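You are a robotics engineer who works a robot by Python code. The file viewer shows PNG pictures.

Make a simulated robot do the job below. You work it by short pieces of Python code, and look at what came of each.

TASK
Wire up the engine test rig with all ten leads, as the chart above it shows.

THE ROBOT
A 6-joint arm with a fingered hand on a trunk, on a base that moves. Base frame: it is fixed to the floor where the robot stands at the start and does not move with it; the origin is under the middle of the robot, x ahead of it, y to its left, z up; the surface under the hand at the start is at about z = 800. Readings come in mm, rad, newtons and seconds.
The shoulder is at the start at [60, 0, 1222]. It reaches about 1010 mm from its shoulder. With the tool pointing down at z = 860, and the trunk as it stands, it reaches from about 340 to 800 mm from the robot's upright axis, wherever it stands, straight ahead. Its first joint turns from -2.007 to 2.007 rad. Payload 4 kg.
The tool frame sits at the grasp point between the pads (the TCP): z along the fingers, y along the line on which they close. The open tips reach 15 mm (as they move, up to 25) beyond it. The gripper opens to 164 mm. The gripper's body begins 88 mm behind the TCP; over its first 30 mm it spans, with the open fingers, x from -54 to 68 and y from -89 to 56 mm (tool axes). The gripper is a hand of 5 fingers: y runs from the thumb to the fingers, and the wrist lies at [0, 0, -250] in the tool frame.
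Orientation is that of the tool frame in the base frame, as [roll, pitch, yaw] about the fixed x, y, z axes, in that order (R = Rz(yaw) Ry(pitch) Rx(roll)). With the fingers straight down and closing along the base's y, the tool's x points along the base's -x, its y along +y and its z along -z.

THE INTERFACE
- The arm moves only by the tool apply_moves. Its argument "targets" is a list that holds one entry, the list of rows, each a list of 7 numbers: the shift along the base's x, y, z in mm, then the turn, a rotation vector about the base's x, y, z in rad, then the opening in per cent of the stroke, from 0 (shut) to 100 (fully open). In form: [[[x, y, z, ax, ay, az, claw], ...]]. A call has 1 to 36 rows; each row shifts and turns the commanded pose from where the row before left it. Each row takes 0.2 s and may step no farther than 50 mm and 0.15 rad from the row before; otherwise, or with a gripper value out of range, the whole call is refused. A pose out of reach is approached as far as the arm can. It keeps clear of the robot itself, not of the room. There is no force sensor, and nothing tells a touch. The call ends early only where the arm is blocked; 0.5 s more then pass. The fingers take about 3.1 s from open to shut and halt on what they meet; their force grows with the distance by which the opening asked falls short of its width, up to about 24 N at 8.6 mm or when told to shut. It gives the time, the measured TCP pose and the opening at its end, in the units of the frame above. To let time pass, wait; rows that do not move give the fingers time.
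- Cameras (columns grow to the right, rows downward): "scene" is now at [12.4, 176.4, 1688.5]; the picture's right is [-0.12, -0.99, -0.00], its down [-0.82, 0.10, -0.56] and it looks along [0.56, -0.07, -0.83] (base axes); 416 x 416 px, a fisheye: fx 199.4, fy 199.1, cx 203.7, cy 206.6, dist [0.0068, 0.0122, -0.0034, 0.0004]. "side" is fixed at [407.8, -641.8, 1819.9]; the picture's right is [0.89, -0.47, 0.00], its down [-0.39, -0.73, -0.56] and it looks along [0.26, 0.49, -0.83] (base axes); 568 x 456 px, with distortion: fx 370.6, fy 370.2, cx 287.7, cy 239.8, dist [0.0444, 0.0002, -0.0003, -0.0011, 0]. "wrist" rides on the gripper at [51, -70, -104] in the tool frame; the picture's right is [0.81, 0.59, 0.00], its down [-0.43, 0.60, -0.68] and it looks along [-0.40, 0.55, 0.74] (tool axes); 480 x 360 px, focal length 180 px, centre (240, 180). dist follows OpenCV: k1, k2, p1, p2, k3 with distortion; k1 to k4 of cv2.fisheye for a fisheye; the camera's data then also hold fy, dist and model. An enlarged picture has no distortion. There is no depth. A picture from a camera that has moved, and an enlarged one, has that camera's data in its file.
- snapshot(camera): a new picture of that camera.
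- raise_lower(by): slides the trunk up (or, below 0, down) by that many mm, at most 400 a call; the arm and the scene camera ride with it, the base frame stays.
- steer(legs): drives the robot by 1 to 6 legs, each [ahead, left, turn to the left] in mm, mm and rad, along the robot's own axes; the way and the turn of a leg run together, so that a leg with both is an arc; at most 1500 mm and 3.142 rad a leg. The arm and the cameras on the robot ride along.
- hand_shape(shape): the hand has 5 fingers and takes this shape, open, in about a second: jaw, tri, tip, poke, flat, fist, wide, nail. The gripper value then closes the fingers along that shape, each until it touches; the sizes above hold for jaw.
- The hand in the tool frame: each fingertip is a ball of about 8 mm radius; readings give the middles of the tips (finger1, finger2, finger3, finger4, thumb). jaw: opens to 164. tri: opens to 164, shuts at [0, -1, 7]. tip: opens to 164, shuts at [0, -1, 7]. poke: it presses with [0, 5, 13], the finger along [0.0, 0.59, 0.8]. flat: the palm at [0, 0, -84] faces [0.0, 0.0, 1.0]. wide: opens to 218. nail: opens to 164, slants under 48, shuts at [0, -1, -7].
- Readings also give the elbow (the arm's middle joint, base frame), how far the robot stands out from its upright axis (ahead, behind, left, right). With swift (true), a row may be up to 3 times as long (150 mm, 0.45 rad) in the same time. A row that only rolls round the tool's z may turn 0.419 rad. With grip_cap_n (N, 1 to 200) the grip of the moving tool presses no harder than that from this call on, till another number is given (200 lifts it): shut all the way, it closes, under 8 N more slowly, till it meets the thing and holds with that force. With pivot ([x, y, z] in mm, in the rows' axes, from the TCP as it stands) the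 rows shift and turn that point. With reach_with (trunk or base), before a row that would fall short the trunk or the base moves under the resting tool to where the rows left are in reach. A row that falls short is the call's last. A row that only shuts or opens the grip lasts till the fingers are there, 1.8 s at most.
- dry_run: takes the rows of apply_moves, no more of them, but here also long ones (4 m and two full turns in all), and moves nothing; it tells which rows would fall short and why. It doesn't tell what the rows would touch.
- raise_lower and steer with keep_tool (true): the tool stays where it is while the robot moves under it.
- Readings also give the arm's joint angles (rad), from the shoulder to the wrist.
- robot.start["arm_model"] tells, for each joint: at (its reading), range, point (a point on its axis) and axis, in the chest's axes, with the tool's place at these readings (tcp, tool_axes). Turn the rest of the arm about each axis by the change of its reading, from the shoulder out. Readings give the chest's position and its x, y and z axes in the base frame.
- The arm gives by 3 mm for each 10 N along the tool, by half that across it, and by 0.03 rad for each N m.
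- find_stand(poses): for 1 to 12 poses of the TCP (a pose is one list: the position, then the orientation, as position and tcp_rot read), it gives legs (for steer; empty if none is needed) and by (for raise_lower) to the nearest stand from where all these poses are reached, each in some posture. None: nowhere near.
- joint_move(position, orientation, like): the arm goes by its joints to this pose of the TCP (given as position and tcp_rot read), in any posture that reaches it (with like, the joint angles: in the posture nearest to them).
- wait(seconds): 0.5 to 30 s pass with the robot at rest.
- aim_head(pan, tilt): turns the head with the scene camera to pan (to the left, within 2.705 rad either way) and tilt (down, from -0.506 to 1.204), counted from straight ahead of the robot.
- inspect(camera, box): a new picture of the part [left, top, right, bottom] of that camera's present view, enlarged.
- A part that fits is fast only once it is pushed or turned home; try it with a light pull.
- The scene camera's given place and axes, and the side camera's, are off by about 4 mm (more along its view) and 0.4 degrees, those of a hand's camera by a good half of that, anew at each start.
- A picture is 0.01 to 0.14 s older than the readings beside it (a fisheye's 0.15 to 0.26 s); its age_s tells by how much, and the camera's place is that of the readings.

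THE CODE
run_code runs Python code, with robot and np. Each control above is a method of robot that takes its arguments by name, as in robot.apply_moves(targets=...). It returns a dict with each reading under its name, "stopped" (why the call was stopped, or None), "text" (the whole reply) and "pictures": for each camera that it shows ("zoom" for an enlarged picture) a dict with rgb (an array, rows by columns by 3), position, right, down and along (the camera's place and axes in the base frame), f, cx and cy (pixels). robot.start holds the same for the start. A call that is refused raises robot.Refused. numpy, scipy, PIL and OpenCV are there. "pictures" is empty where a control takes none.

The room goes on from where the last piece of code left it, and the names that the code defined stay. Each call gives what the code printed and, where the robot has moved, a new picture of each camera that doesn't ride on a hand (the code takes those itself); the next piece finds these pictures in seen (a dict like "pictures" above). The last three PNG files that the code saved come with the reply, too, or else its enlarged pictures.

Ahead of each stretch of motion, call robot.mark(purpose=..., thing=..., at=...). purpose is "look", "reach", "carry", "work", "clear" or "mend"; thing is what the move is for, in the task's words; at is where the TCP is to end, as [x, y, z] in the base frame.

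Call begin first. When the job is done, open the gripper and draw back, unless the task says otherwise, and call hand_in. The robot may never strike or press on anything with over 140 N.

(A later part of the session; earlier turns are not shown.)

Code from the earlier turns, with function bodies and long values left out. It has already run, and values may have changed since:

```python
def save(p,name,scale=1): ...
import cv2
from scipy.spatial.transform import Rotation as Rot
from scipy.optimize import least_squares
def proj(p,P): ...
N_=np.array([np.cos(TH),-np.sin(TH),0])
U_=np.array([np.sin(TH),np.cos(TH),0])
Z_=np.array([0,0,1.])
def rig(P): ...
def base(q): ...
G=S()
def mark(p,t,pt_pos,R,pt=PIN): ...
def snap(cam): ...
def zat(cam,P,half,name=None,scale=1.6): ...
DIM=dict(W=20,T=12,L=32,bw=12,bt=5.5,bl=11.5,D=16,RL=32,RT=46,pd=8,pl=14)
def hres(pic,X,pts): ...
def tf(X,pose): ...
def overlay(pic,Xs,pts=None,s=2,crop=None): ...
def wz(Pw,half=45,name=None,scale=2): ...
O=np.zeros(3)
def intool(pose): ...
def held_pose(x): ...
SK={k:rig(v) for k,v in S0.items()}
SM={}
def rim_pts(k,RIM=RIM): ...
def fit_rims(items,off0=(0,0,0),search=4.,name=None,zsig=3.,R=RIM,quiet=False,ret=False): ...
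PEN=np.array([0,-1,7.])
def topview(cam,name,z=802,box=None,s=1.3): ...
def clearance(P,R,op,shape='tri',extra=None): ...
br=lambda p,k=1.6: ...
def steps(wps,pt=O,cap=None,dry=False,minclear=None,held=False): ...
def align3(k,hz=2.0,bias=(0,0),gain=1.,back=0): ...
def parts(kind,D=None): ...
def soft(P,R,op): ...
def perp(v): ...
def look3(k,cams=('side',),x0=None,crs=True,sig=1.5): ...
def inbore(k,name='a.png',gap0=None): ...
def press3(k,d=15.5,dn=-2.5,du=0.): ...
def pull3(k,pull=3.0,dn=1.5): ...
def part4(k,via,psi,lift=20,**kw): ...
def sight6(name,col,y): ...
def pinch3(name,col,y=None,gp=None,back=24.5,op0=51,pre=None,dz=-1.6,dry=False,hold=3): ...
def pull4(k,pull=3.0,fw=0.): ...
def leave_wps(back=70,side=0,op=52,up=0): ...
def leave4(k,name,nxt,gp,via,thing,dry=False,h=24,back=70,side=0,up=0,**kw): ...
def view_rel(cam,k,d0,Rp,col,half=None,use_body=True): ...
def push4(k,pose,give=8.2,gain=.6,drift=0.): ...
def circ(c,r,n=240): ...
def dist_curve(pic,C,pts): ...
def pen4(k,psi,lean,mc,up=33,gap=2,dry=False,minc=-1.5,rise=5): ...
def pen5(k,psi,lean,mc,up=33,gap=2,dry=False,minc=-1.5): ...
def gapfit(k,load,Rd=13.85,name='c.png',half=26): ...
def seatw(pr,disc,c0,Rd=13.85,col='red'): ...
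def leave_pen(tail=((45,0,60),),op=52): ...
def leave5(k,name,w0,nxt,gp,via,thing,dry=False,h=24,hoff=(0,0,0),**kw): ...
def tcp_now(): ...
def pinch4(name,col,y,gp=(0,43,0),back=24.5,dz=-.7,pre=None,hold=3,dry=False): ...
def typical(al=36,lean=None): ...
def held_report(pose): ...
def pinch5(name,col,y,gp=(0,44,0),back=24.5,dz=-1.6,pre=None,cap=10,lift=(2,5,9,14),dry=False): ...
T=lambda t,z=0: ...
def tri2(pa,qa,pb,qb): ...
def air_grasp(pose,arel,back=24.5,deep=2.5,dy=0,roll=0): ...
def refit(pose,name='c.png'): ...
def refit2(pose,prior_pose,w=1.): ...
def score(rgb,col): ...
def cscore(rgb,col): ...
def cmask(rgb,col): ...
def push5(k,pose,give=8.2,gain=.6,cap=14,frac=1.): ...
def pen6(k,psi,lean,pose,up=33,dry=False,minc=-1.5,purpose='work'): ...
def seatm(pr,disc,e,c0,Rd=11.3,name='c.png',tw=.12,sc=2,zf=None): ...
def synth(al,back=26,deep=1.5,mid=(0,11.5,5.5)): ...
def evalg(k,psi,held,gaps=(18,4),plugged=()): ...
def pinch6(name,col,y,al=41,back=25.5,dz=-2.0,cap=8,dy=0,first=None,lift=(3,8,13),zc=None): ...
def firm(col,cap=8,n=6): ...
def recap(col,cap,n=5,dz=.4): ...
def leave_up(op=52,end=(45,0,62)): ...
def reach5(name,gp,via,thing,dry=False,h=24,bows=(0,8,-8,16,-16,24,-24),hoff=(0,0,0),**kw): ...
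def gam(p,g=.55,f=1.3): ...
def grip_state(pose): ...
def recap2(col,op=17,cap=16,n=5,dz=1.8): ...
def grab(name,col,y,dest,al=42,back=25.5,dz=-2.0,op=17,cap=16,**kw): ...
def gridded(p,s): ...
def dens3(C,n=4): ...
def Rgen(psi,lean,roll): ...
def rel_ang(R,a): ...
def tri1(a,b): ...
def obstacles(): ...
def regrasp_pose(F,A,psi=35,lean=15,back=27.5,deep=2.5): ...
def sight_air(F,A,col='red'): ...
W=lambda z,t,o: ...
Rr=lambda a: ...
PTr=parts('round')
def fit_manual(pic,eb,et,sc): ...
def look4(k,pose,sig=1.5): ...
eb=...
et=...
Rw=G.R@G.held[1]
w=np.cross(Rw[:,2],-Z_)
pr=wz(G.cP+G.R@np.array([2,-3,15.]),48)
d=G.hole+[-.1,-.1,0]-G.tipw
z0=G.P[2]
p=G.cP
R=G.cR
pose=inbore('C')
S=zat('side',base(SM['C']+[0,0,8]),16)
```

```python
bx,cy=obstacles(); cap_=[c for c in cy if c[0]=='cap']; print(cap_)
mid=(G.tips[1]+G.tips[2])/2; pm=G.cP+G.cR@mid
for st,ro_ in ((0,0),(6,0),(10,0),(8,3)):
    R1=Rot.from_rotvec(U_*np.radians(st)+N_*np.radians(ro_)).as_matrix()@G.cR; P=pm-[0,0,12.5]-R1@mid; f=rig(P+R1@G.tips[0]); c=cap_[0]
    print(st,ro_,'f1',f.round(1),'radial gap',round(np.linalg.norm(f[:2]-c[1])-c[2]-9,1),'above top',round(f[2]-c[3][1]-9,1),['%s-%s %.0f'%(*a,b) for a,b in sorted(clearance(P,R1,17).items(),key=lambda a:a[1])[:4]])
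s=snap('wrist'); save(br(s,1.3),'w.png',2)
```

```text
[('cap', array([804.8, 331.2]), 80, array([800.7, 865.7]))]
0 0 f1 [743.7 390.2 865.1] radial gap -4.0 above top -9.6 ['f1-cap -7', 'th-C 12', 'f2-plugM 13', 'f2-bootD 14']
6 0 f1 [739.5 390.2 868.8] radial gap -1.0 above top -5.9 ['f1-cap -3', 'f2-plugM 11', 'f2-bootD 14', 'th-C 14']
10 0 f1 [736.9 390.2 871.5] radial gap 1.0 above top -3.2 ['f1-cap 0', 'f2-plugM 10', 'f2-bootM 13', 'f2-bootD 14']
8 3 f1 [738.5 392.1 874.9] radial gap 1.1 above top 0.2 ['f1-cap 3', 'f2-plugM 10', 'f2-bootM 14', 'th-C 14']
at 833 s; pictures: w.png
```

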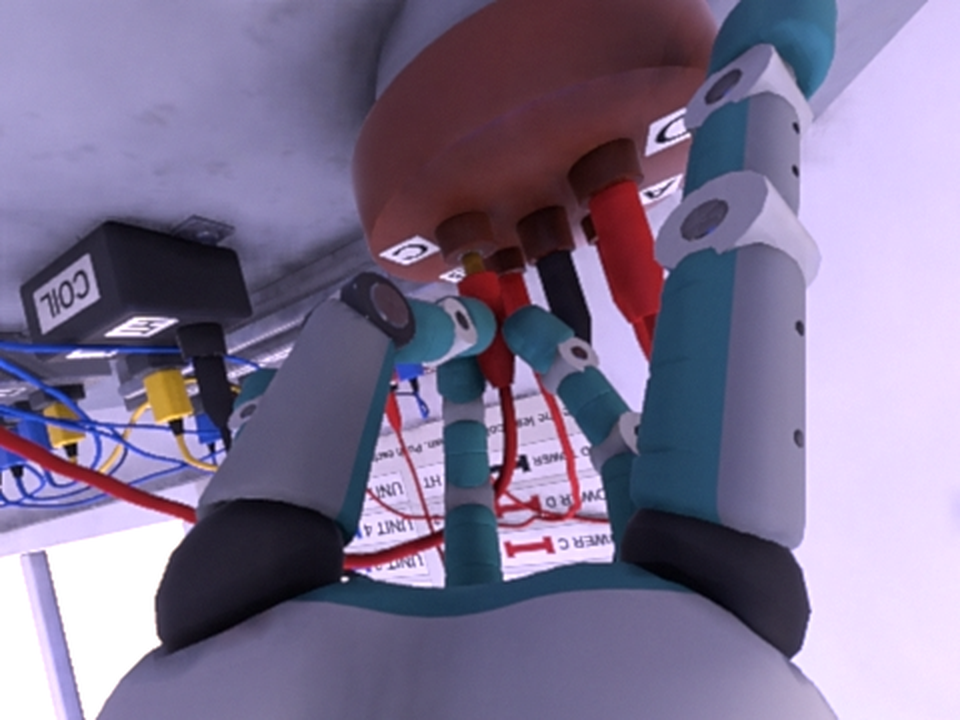

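```python
p=G.cP+G.cR@mid; R=G.cR; z0=G.P[2]
Rr=lambda a:Rot.from_rotvec(U_*np.radians(a)).as_matrix()@R
wp=[(p+base(d),Rr(a),3) for d,a in [((.5,.2,-2.5),0),((.8,.3,-4.5),2),((1,.3,-6),4.5),((1.1,.3,-7),7)]]
mark('work',G.thing,G.cP-[0,0,10],G.cR,O); steps(wp,pt=mid,cap=17)
pose=inbore('C'); held_report(pose)
S=zat('side',base(SM['C']+[0,0,8]),16); save(br(S,1.7),'s.png',1.3)
```

```text
t 833.9 stopped None | tcp rig [765.34 299.88 914.5 ] meas-cmd [-4.48  0.81  2.81] rot [-2.8 -1.3  3.8] w 13.8 q [-0.61  0.85  1.77 -1.55  0.52  2.03]
   tips [[98.2, -30.9, 2.4], [11.8, 8.3, 6.3], [-12.2, 1.8, 4.0], [-89.5, -28.2, 5.2], [0.0, -1.9, -1.2]]
  held: face [ 4.04 -7.42 26.8 ] alpha,lean,roll [37.46 10.59 -0.06] | pinch behind face 25.1 off axis [ 0.39 -3.27 -0.  ] (np.float64(0.24), 81)
  load 2.2 gap about 6.1 face-hole [ 1.34 -1.49] tilt n,u [1.78 1.47] meas-cmd [-4.48  0.81  2.81]
  face [781.06 299.91 885.95] tips in plug [array([ 12.4,   0. , -24. ]), array([-11.6,  -6.6, -26.3]), array([  0.7, -12.6, -25.9])]
at 834 s; pictures: scene, side, c.png, a.png, s.png
```

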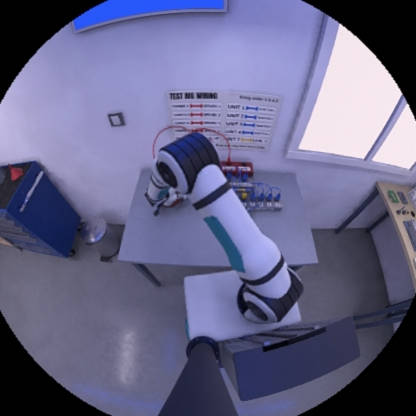

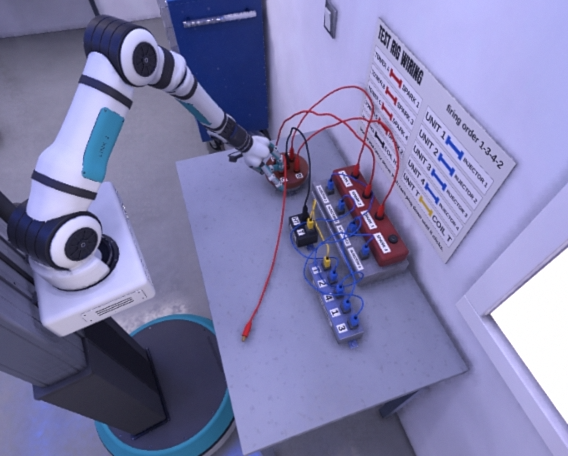

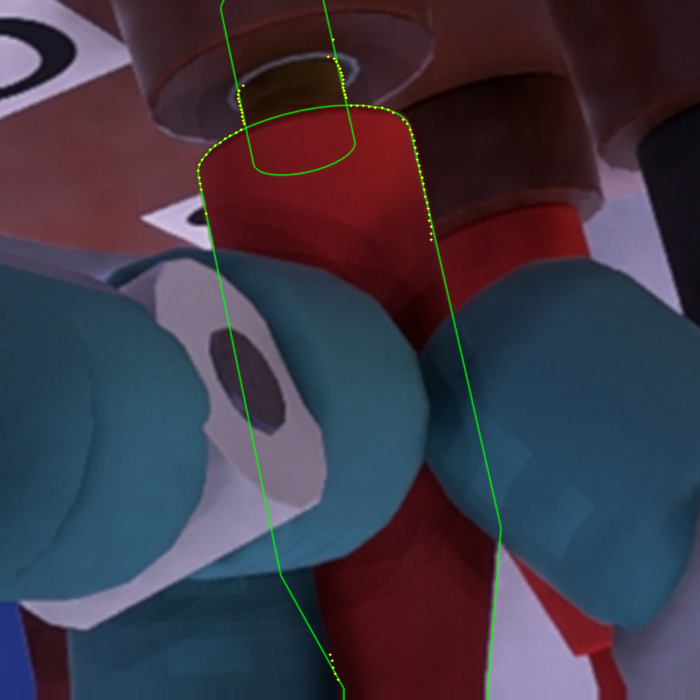

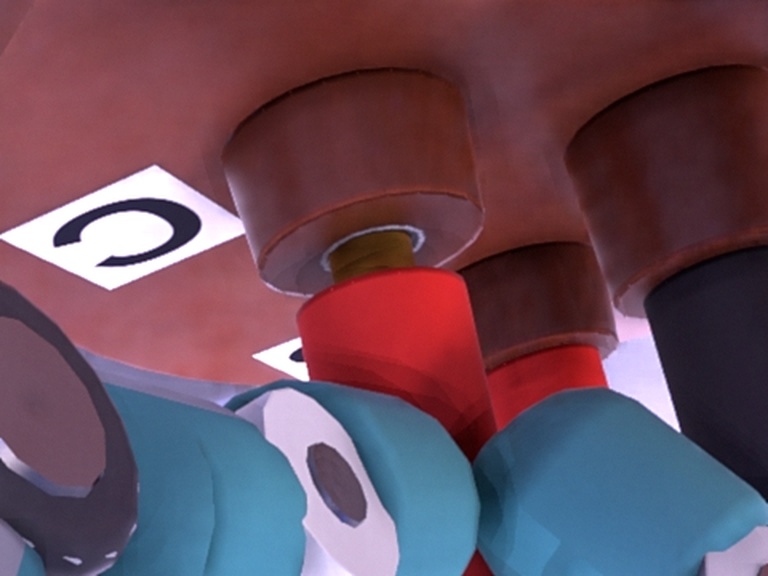

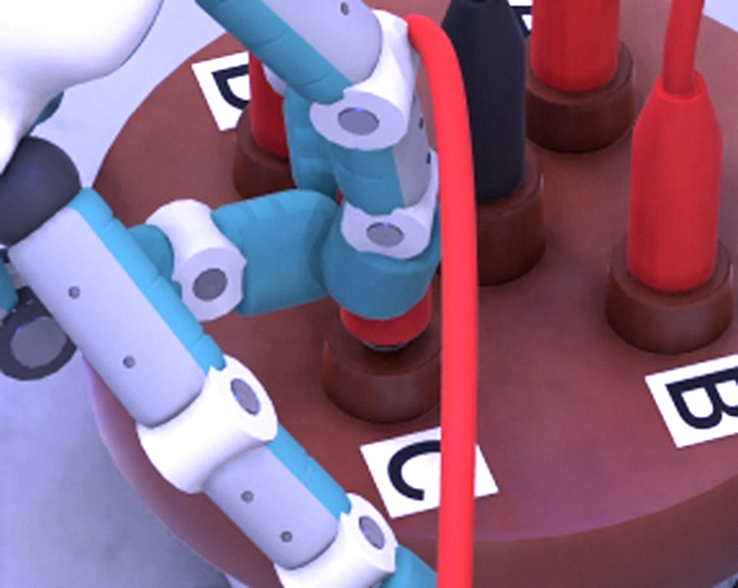

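```python
pose=push4('C',pose,give=7.8,gain=.3); held_report(pose)
S=zat('side',base(SM['C']+[0,0,8]),16); save(br(S,1.7),'s.png',1.3)
```

```text
t 835.3 stopped None | tcp rig [763.97 301.49 904.4 ] meas-cmd [-6.07  2.23  4.38] rot [-0.5 -5.1  7.4] w 13.4 q [-0.61  0.88  1.76 -1.57  0.52  2.06]
   tips [[98.2, -30.9, 2.4], [9.8, 6.8, 4.6], [-12.0, -0.4, 1.8], [-89.5, -28.2, 5.2], [0.0, 0.7, -3.0]]
  asked 11.7 went down 10.1
  held: face [ 0.85 -2.28 19.63] alpha,lean,roll [36.47  9.65  0.04] | pinch behind face 16.6 off axis [ 0.83 -5.36  0.  ] (np.float64(0.3), 48)
  load 3.8 gap about 5.2 face-hole [ 1.2  -2.99] tilt n,u [3.06 0.77] meas-cmd [-6.07  2.23  4.38]
  face [780.92 298.41 883.53] tips in plug [array([ 11.8,  -1.6, -15.7]), array([-10.1,  -9.1, -17.4]), array([  2.5, -11.1, -19.8])]
at 837 s; pictures: scene, side, c.png, a.png, s.png
```

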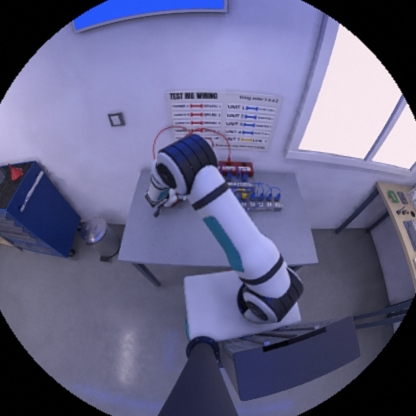

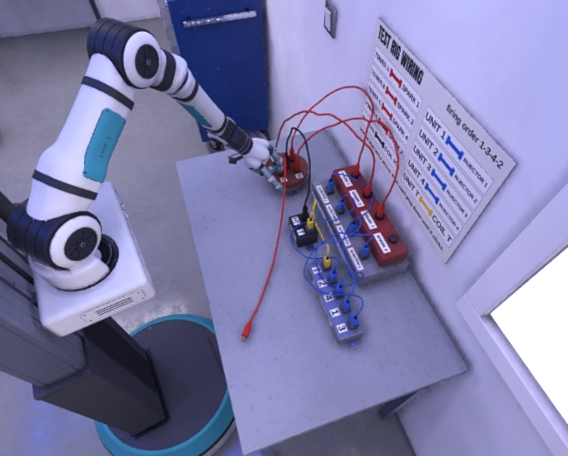

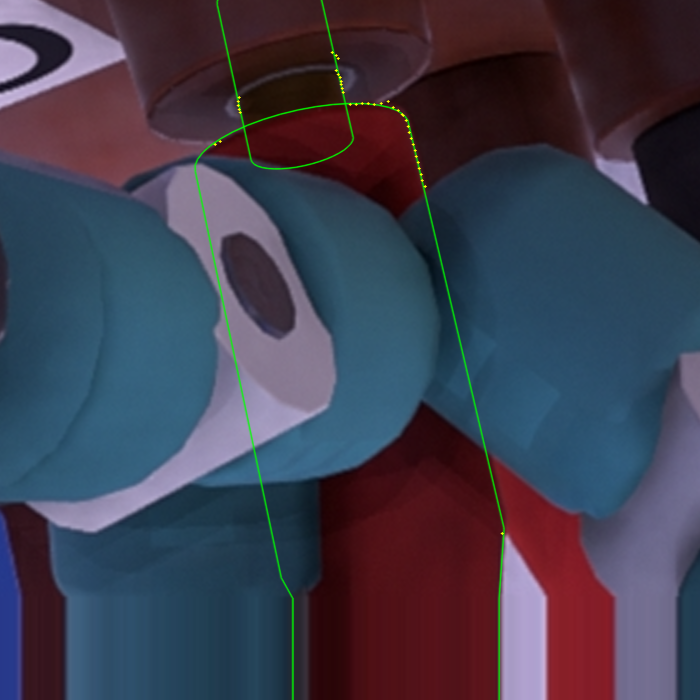

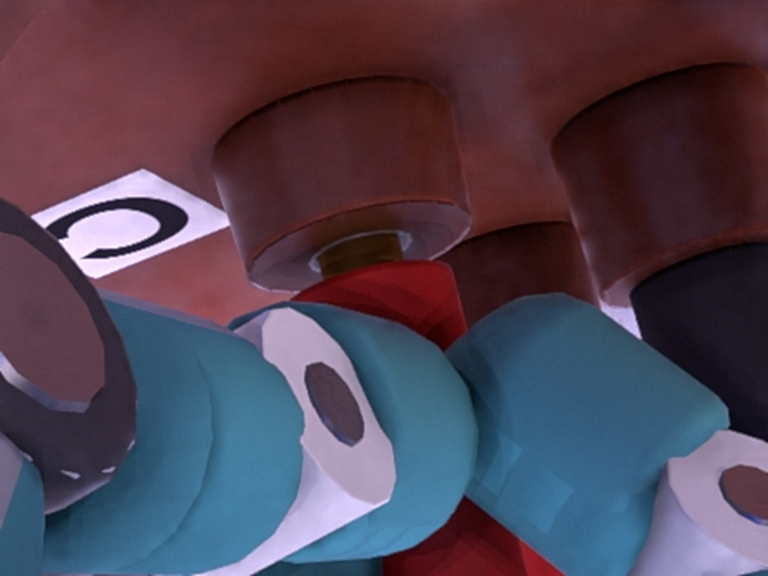

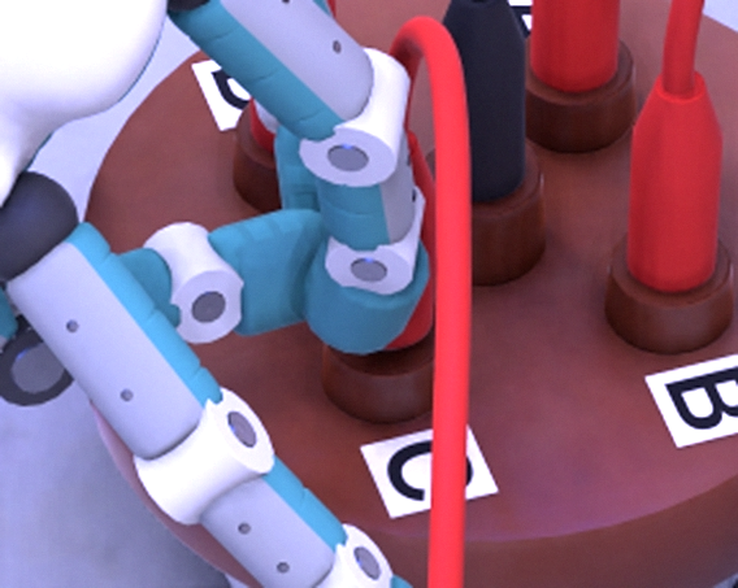

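```python
pr=wz(G.cP+G.R@np.array([2,0,10.]),52); save(gridded(dict(pr,rgb=gam(pr,.7,1.4)),2.2),'w.png')
for psi,lean in ((0,18),(10,18),(10,24),(20,20),(20,26),(-10,22)):
    print(psi,lean); pen6('C',psi,lean,pose,dry=True)
print(PEN)
```

```text
0 18
  near: {'f1-cap': (-2.7, 0)}
  near: {'f2-bootM': (-1.2, 5), 'f2-plugM': (2.9, 5)}
  soft {'f2-blk': -9} gap 5.2 z0 21.8 [0.82 0.4  0.27]
  not run -2.7
10 18
  near: {'f1-cap': (-2.7, 0)}
  near: {'f2-bootM': (-1.1, 6), 'f2-plugM': (2.9, 5)}
  soft {'f2-blk': -3} gap 5.2 z0 21.8 [0.82 0.35 0.35]
  not run -2.7
10 24
  near: {'f1-cap': (-2.7, 0)}
  near: {'f2-bootM': (1.4, 4)}
  soft {'f2-blk': 2} gap 5.2 z0 21.8 [0.81 0.3  0.4 ]
  not run -2.7
20 20
  near: {'f1-cap': (-2.7, 0)}
  near: {'f2-bootM': (1.7, 9)}
  soft {'f2-blk': 4} gap 5.2 z0 21.8 [0.8  0.27 0.47]
  not run -2.7
20 26
  near: {'f1-cap': (-2.7, 0)}
  soft {} gap 5.2 z0 21.8 [0.77 0.18 0.64]
  not run -2.7
-10 22
  near: {'f1-cap': (-2.7, 0)}
  near: {'f2-bootM': (0.9, 4), 'f2-plugM': (2.6, 2)}
  soft {'f2-blk': -5} gap 5.2 z0 21.8 [0.82 0.46 0.21]
  not run -2.7
[ 0. -1.  7.]
at 839 s; pictures: w.png
```

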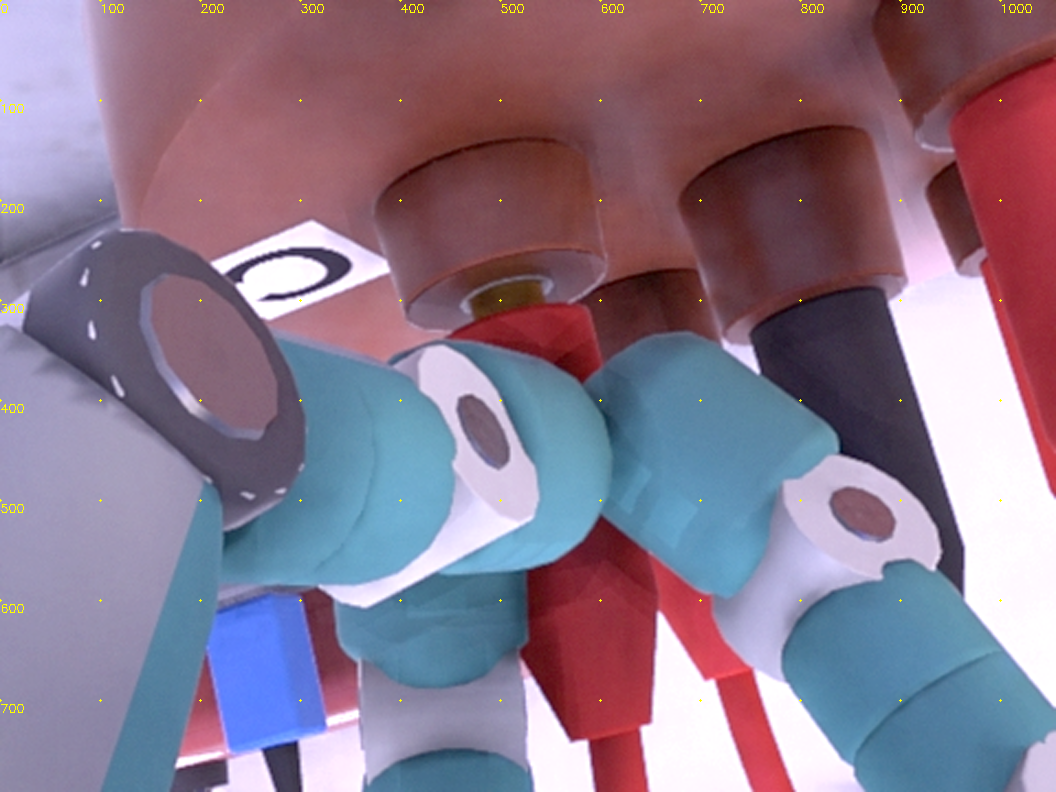

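```python
ok=pen6('C',10,24,pose,minc=-3,purpose='mend')
pr=wz(G.cP+G.R@np.array([2,-3,22.]),52); save(gridded(dict(pr,rgb=gam(pr,.7,1.4)),2.2),'w.png')
S=zat('side',base(SM['C']+[0,0,20]),18); save(br(S,1.7),'s.png',1.5)
```

```text
near: {'f1-cap': (-2.7, 0)}
  near: {'f2-bootM': (1.4, 4)}
  soft {'f2-blk': 2} gap 5.2 z0 21.8 [0.81 0.3  0.4 ]
t 842.5 stopped None | tcp rig [773.49 300.85 926.2 ] meas-cmd [-4.33 -0.22 -0.91] rot [ 5.3 10.4  3.4] w 15.1 q [-0.47  0.8   1.69 -0.56  0.32  0.95]
   tips [[97.6, -32.1, 0.8], [7.8, 11.1, 6.3], [-10.5, 12.6, 4.9], [-94.8, -31.4, 1.7], [0.6, -9.1, 4.4]]
  tips [array([ 9.2,  9.6, 43.7]), array([13.3, -8.3, 45.5]), array([-8.5, -0.9, 37.4])]
at 843 s; pictures: scene, side, w.png, s.png
```

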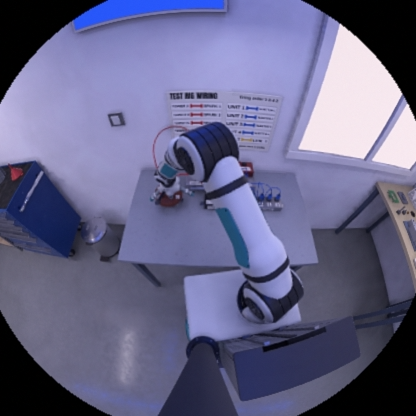

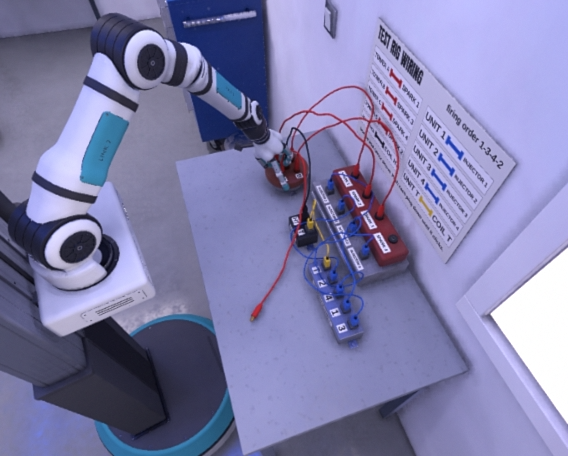

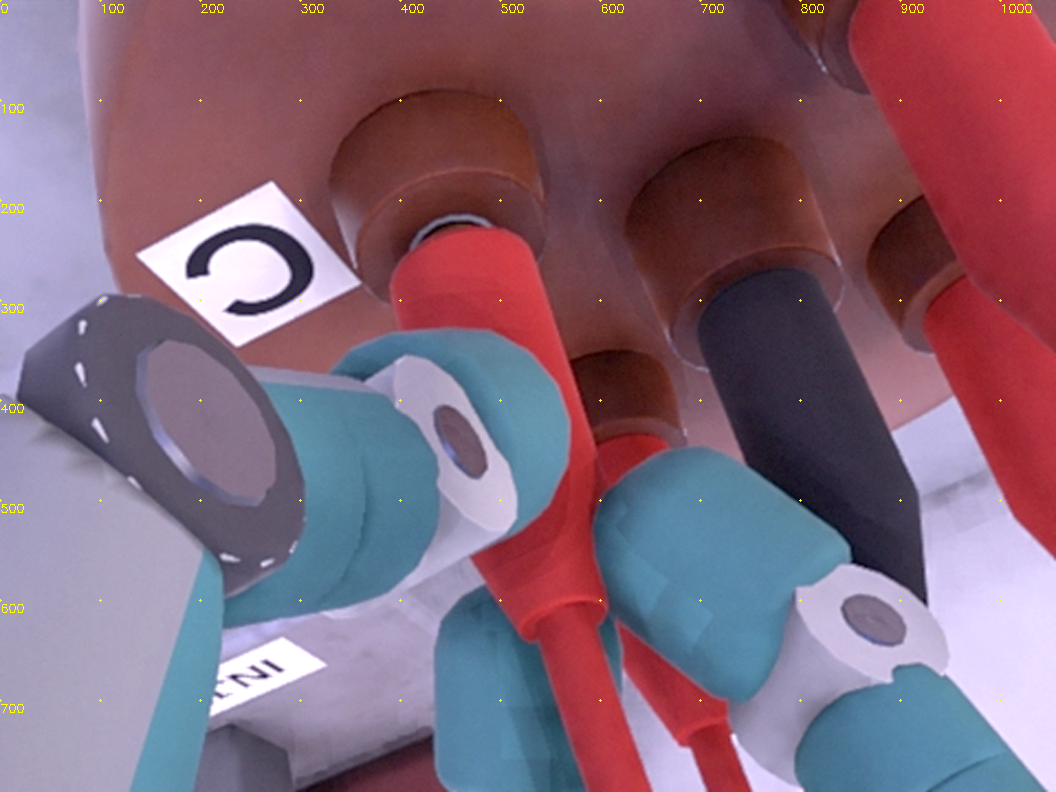

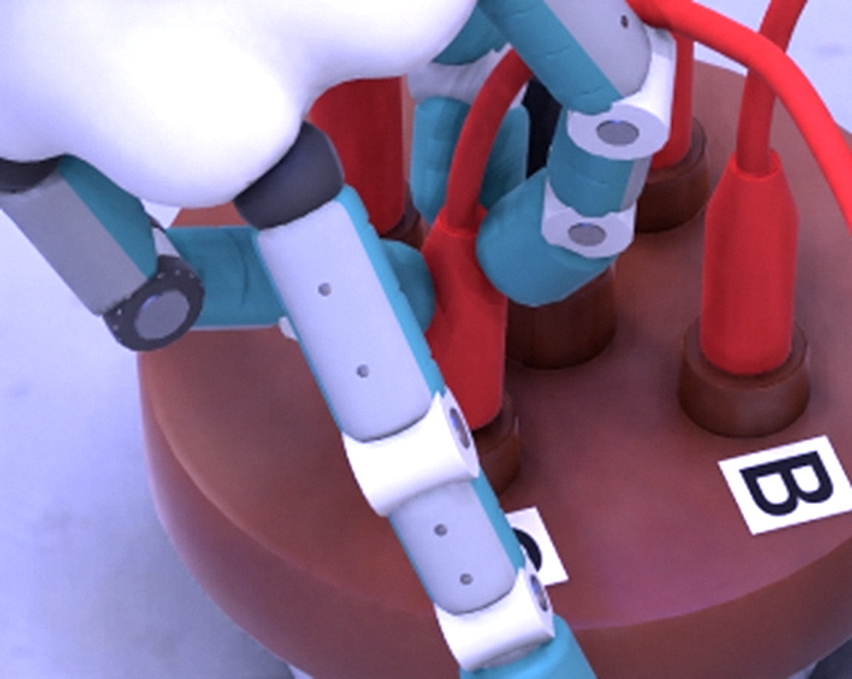

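```python
G.mc0=0.
press3('C',d=14.5,dn=-2.8)
pr=wz(G.cP+G.R@np.array([2,-3,22.]),52); save(gridded(dict(pr,rgb=gam(pr,.7,1.4)),2.2),'w.png')
```

```text
t 843.8 stopped None | tcp rig [771.93 303.03 921.6 ] meas-cmd [-3.12  2.45  8.99] rot [10.  -5.   4.3] w 15.6 q [-0.48  0.81  1.7  -0.62  0.3   1.02]
   tips [[88.2, -29.1, 5.0], [8.7, 13.0, 5.6], [-10.7, 15.0, 5.0], [-89.4, -29.0, 4.9], [0.1, -7.0, 4.4]]
  went down 4.6, give 9.0
  tips [array([ 4.59, 12.71, 39.86]), array([ 9.6 , -6.11, 41.06]), array([-12.3 ,   0.98,  32.62])]
at 844 s; pictures: scene, side, a.png, s.png, w.png
```

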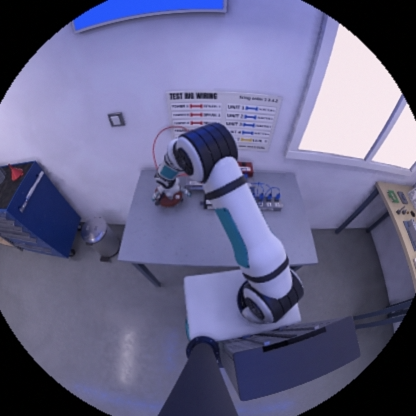

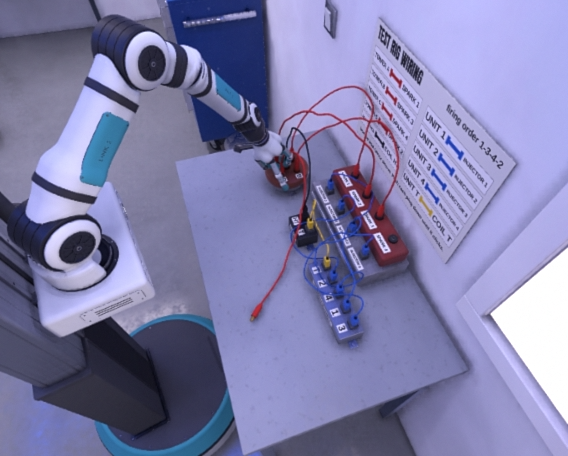

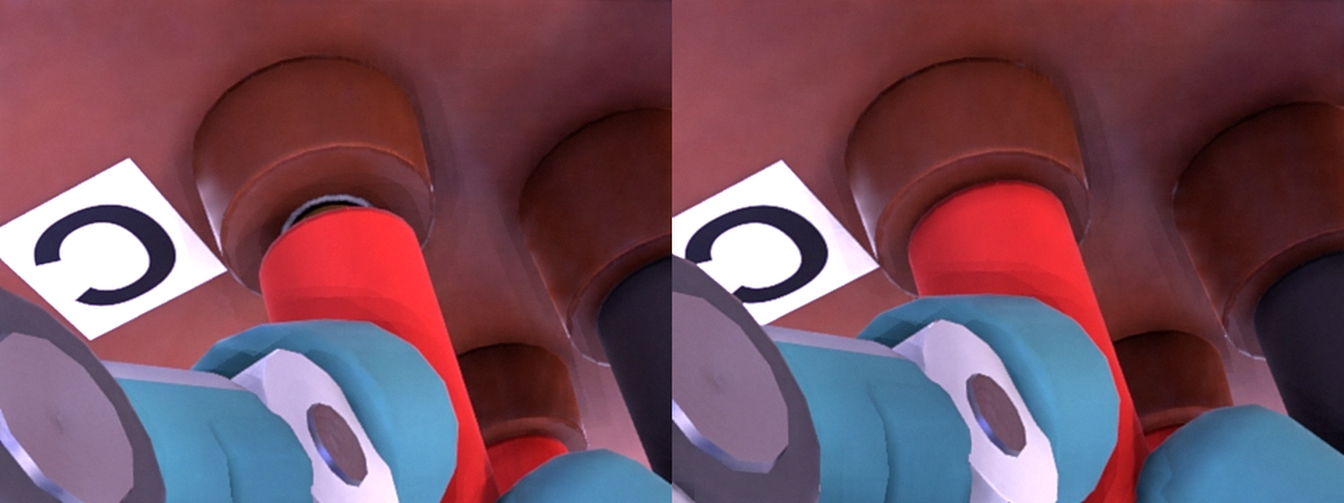

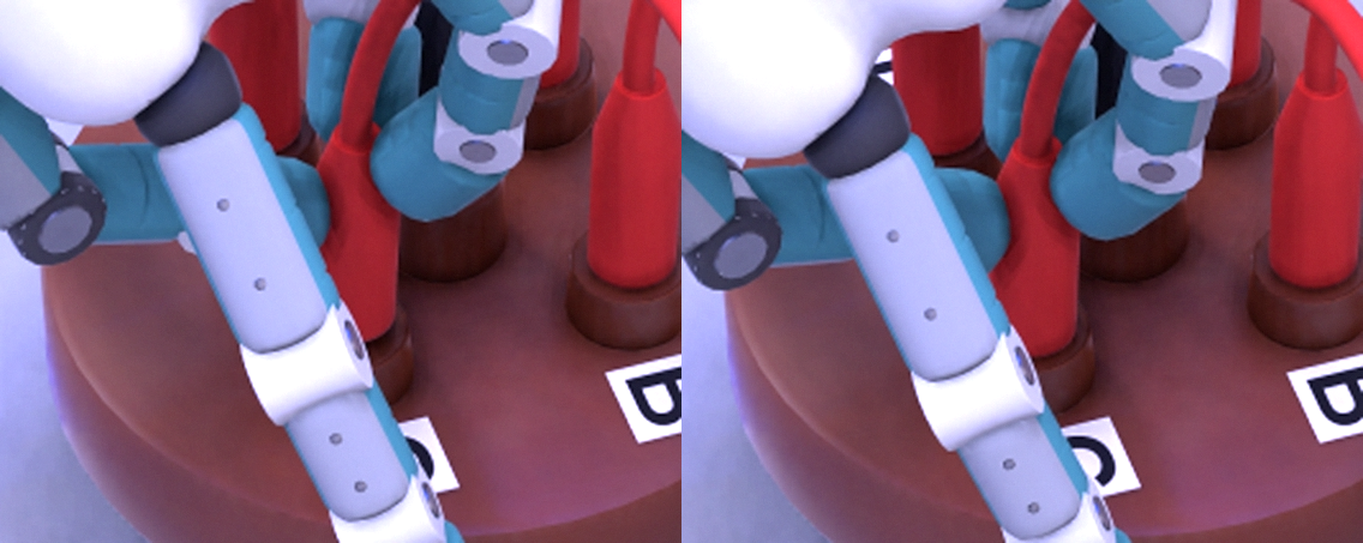

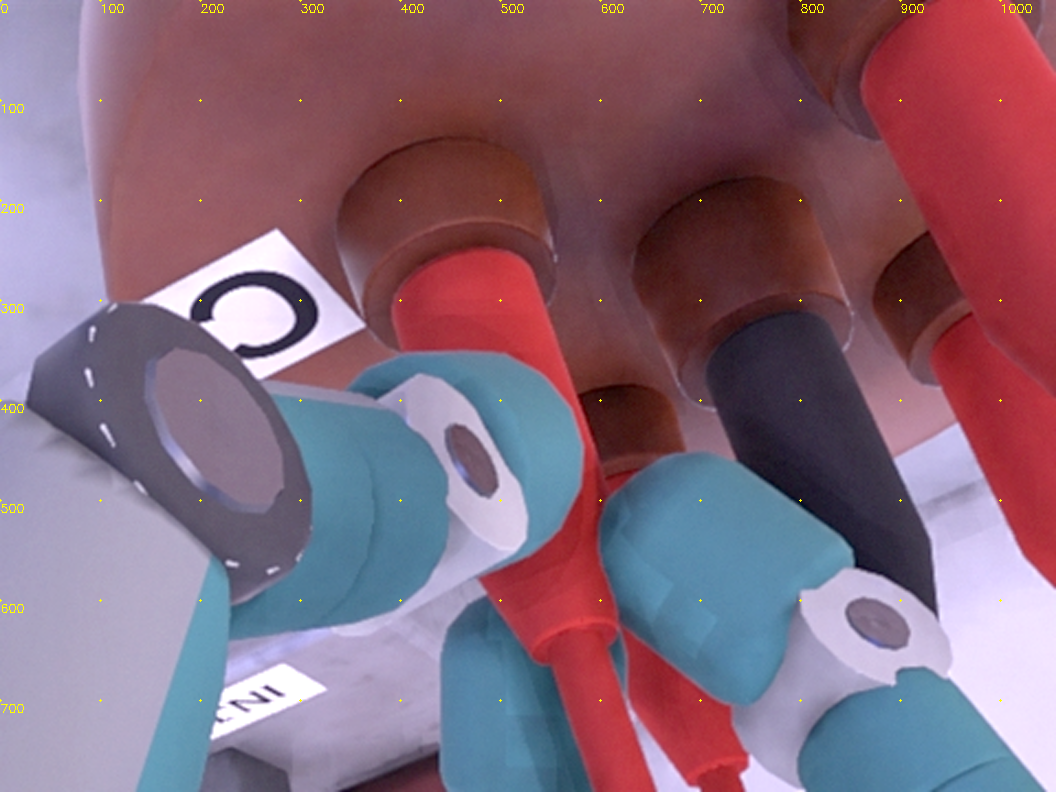

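```python
disc=np.array([(363,305),(370,272),(395,243),(430,225),(470,217),(510,219),(540,233),(555,255),(550,283)],float)/2.2
e=np.array([(394,310),(400,288),(420,267),(455,253),(490,248),(520,256),(531,270),(545,310),(560,355),(575,400),(400,345)],float)/2.2
Rw=np.stack([U_,N_,-Z_],1); PT=parts('round')
w=seatm(pr,disc,e,G.hole-[0,0,G.load],sc=2.2)
if w[3]<1.3:
    mark('work',G.thing,G.cP+[0,0,9],G.cR,O); pull3('C')
```

```text
centre [ 0.5  -1.89  0.62] gap 1.67 top leans n,u [ 1.5 -0.5] side [0.03 0.12] 0.35 11
at 844 s; pictures: c.png
```

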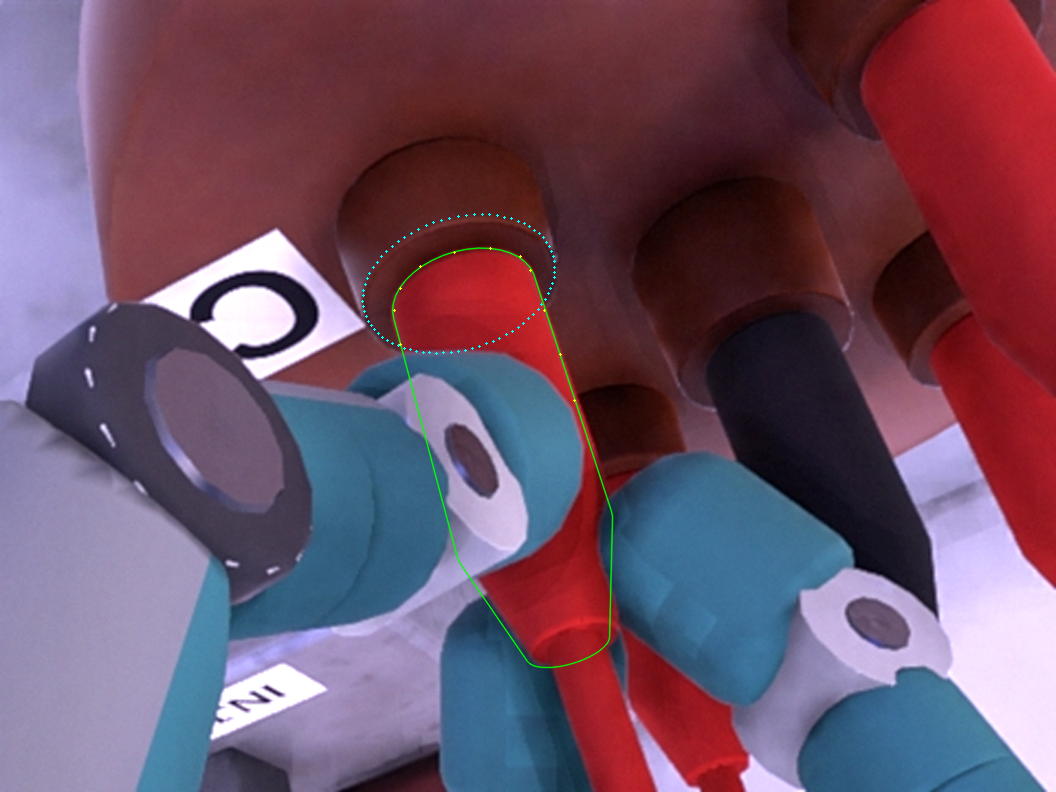

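```python
H0=G.hole-[0,0,G.load]+[.5,-1.9,.6]
pc=wz(base(H0),17); pm_=wz(base(H0+SM['M']-SM['C']),17)
save(gridded(dict(pc,rgb=gam(pc,.6,1.5)),2.2),'w.png'); save(gridded(dict(pm_,rgb=gam(pm_,.6,1.5)),2.2),'a.png')
ims=[]
for k in ('C','B'):
    S=zat('side',base(SM[k]+[0,0,2]),14); c=proj(S,base(SM[k])); im=cv2.getRectSubPix(gam(S),(200,200),(float(c[0]),float(c[1]))); ims.append(cv2.resize(im,None,fx=3.3,fy=3.3,interpolation=cv2.INTER_CUBIC))
save(np.hstack(ims),'s.png')
```

```text
at 844 s; pictures: w.png, a.png, s.png
```

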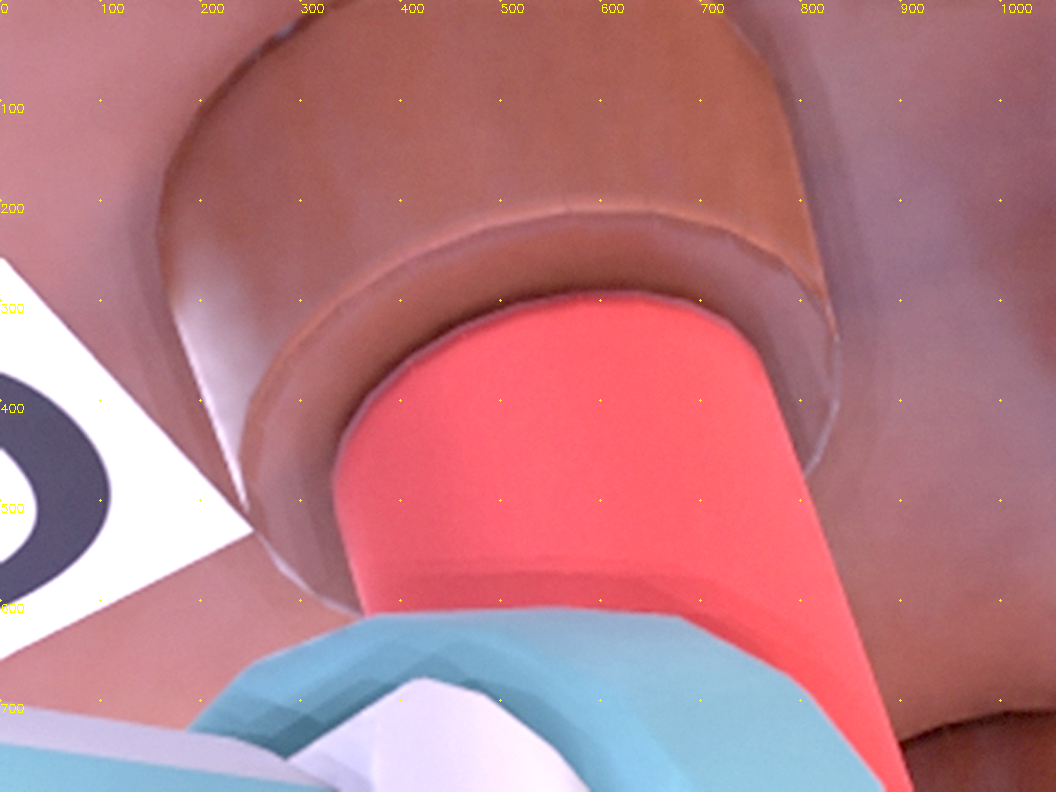

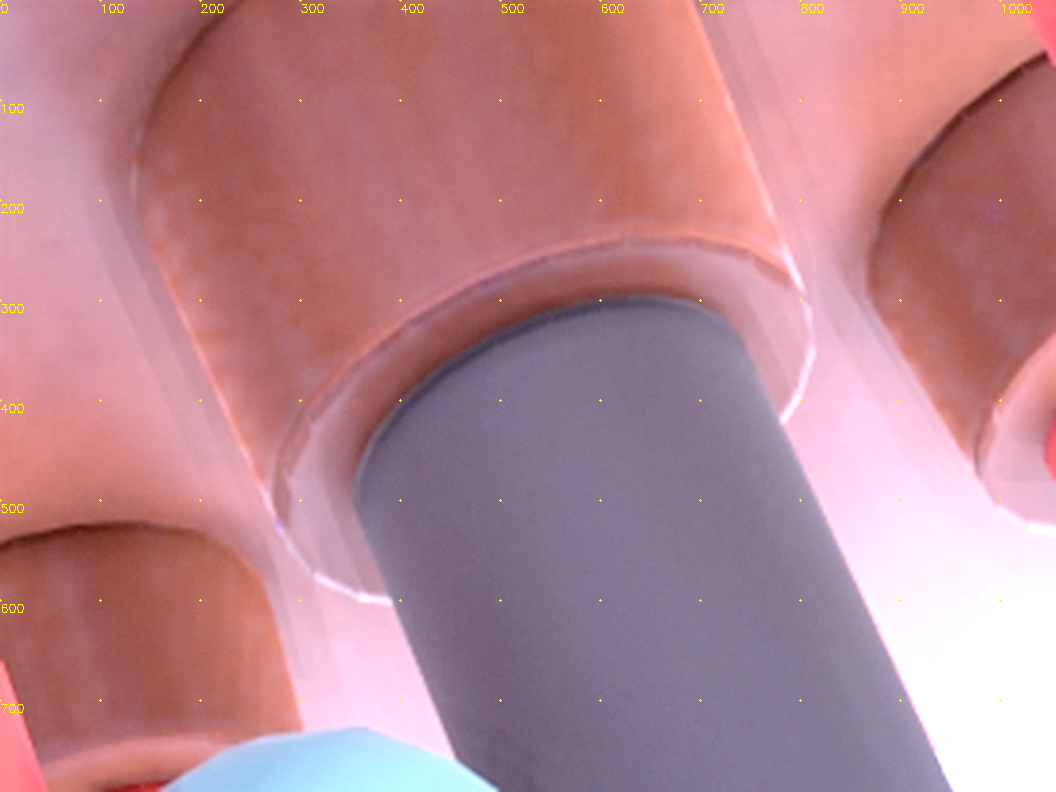

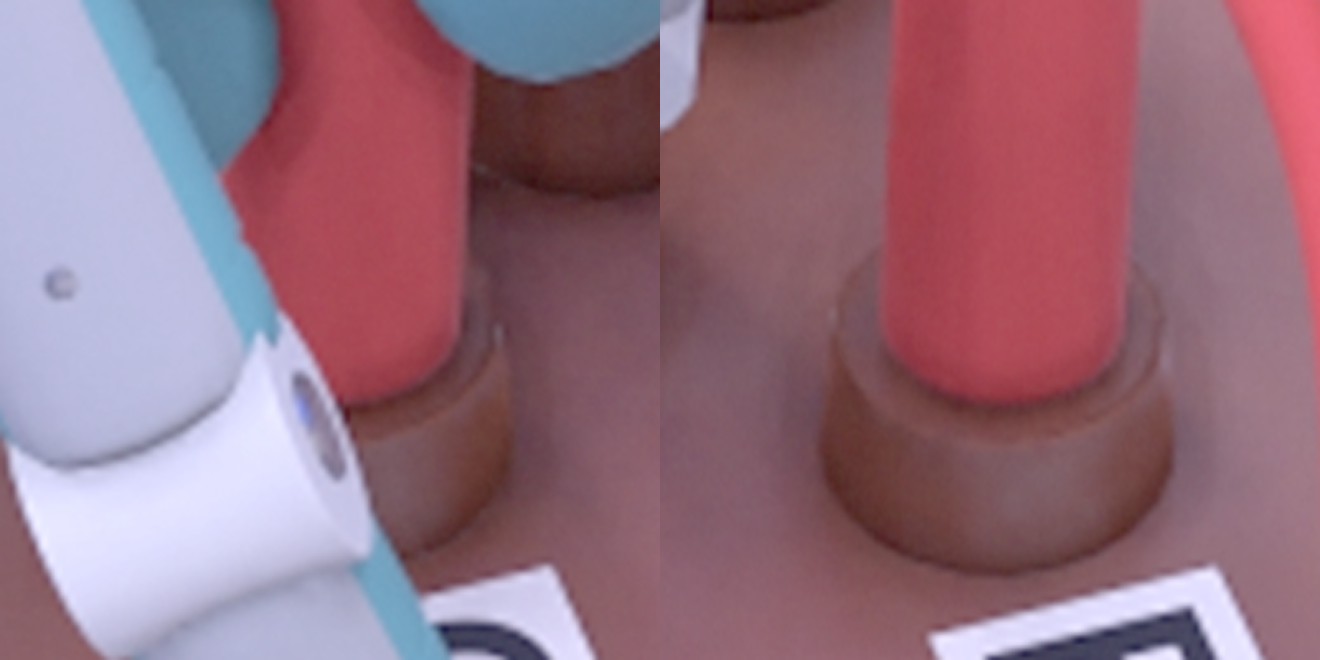

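```python
mark('work',G.thing,G.cP+[0,0,9],G.cR,O); pull3('C')
tl=topview('side','w.png',z=806)
```

```text
t 844.7 stopped None | tcp rig [772.96 300.97 923.  ] meas-cmd [-3.57  0.13 -1.6 ] rot [4.6 8.2 2.4] w 14.5 q [-0.47  0.8   1.7  -0.57  0.31  0.97]
   tips [[88.2, -29.1, 5.0], [8.7, 9.6, 4.8], [-10.4, 13.5, 5.0], [-89.4, -29.0, 4.9], [-0.6, -8.2, 5.1]]
  came up 1.4, pull 1.6
at 845 s; pictures: scene, side, a.png, s.png, w.png
```

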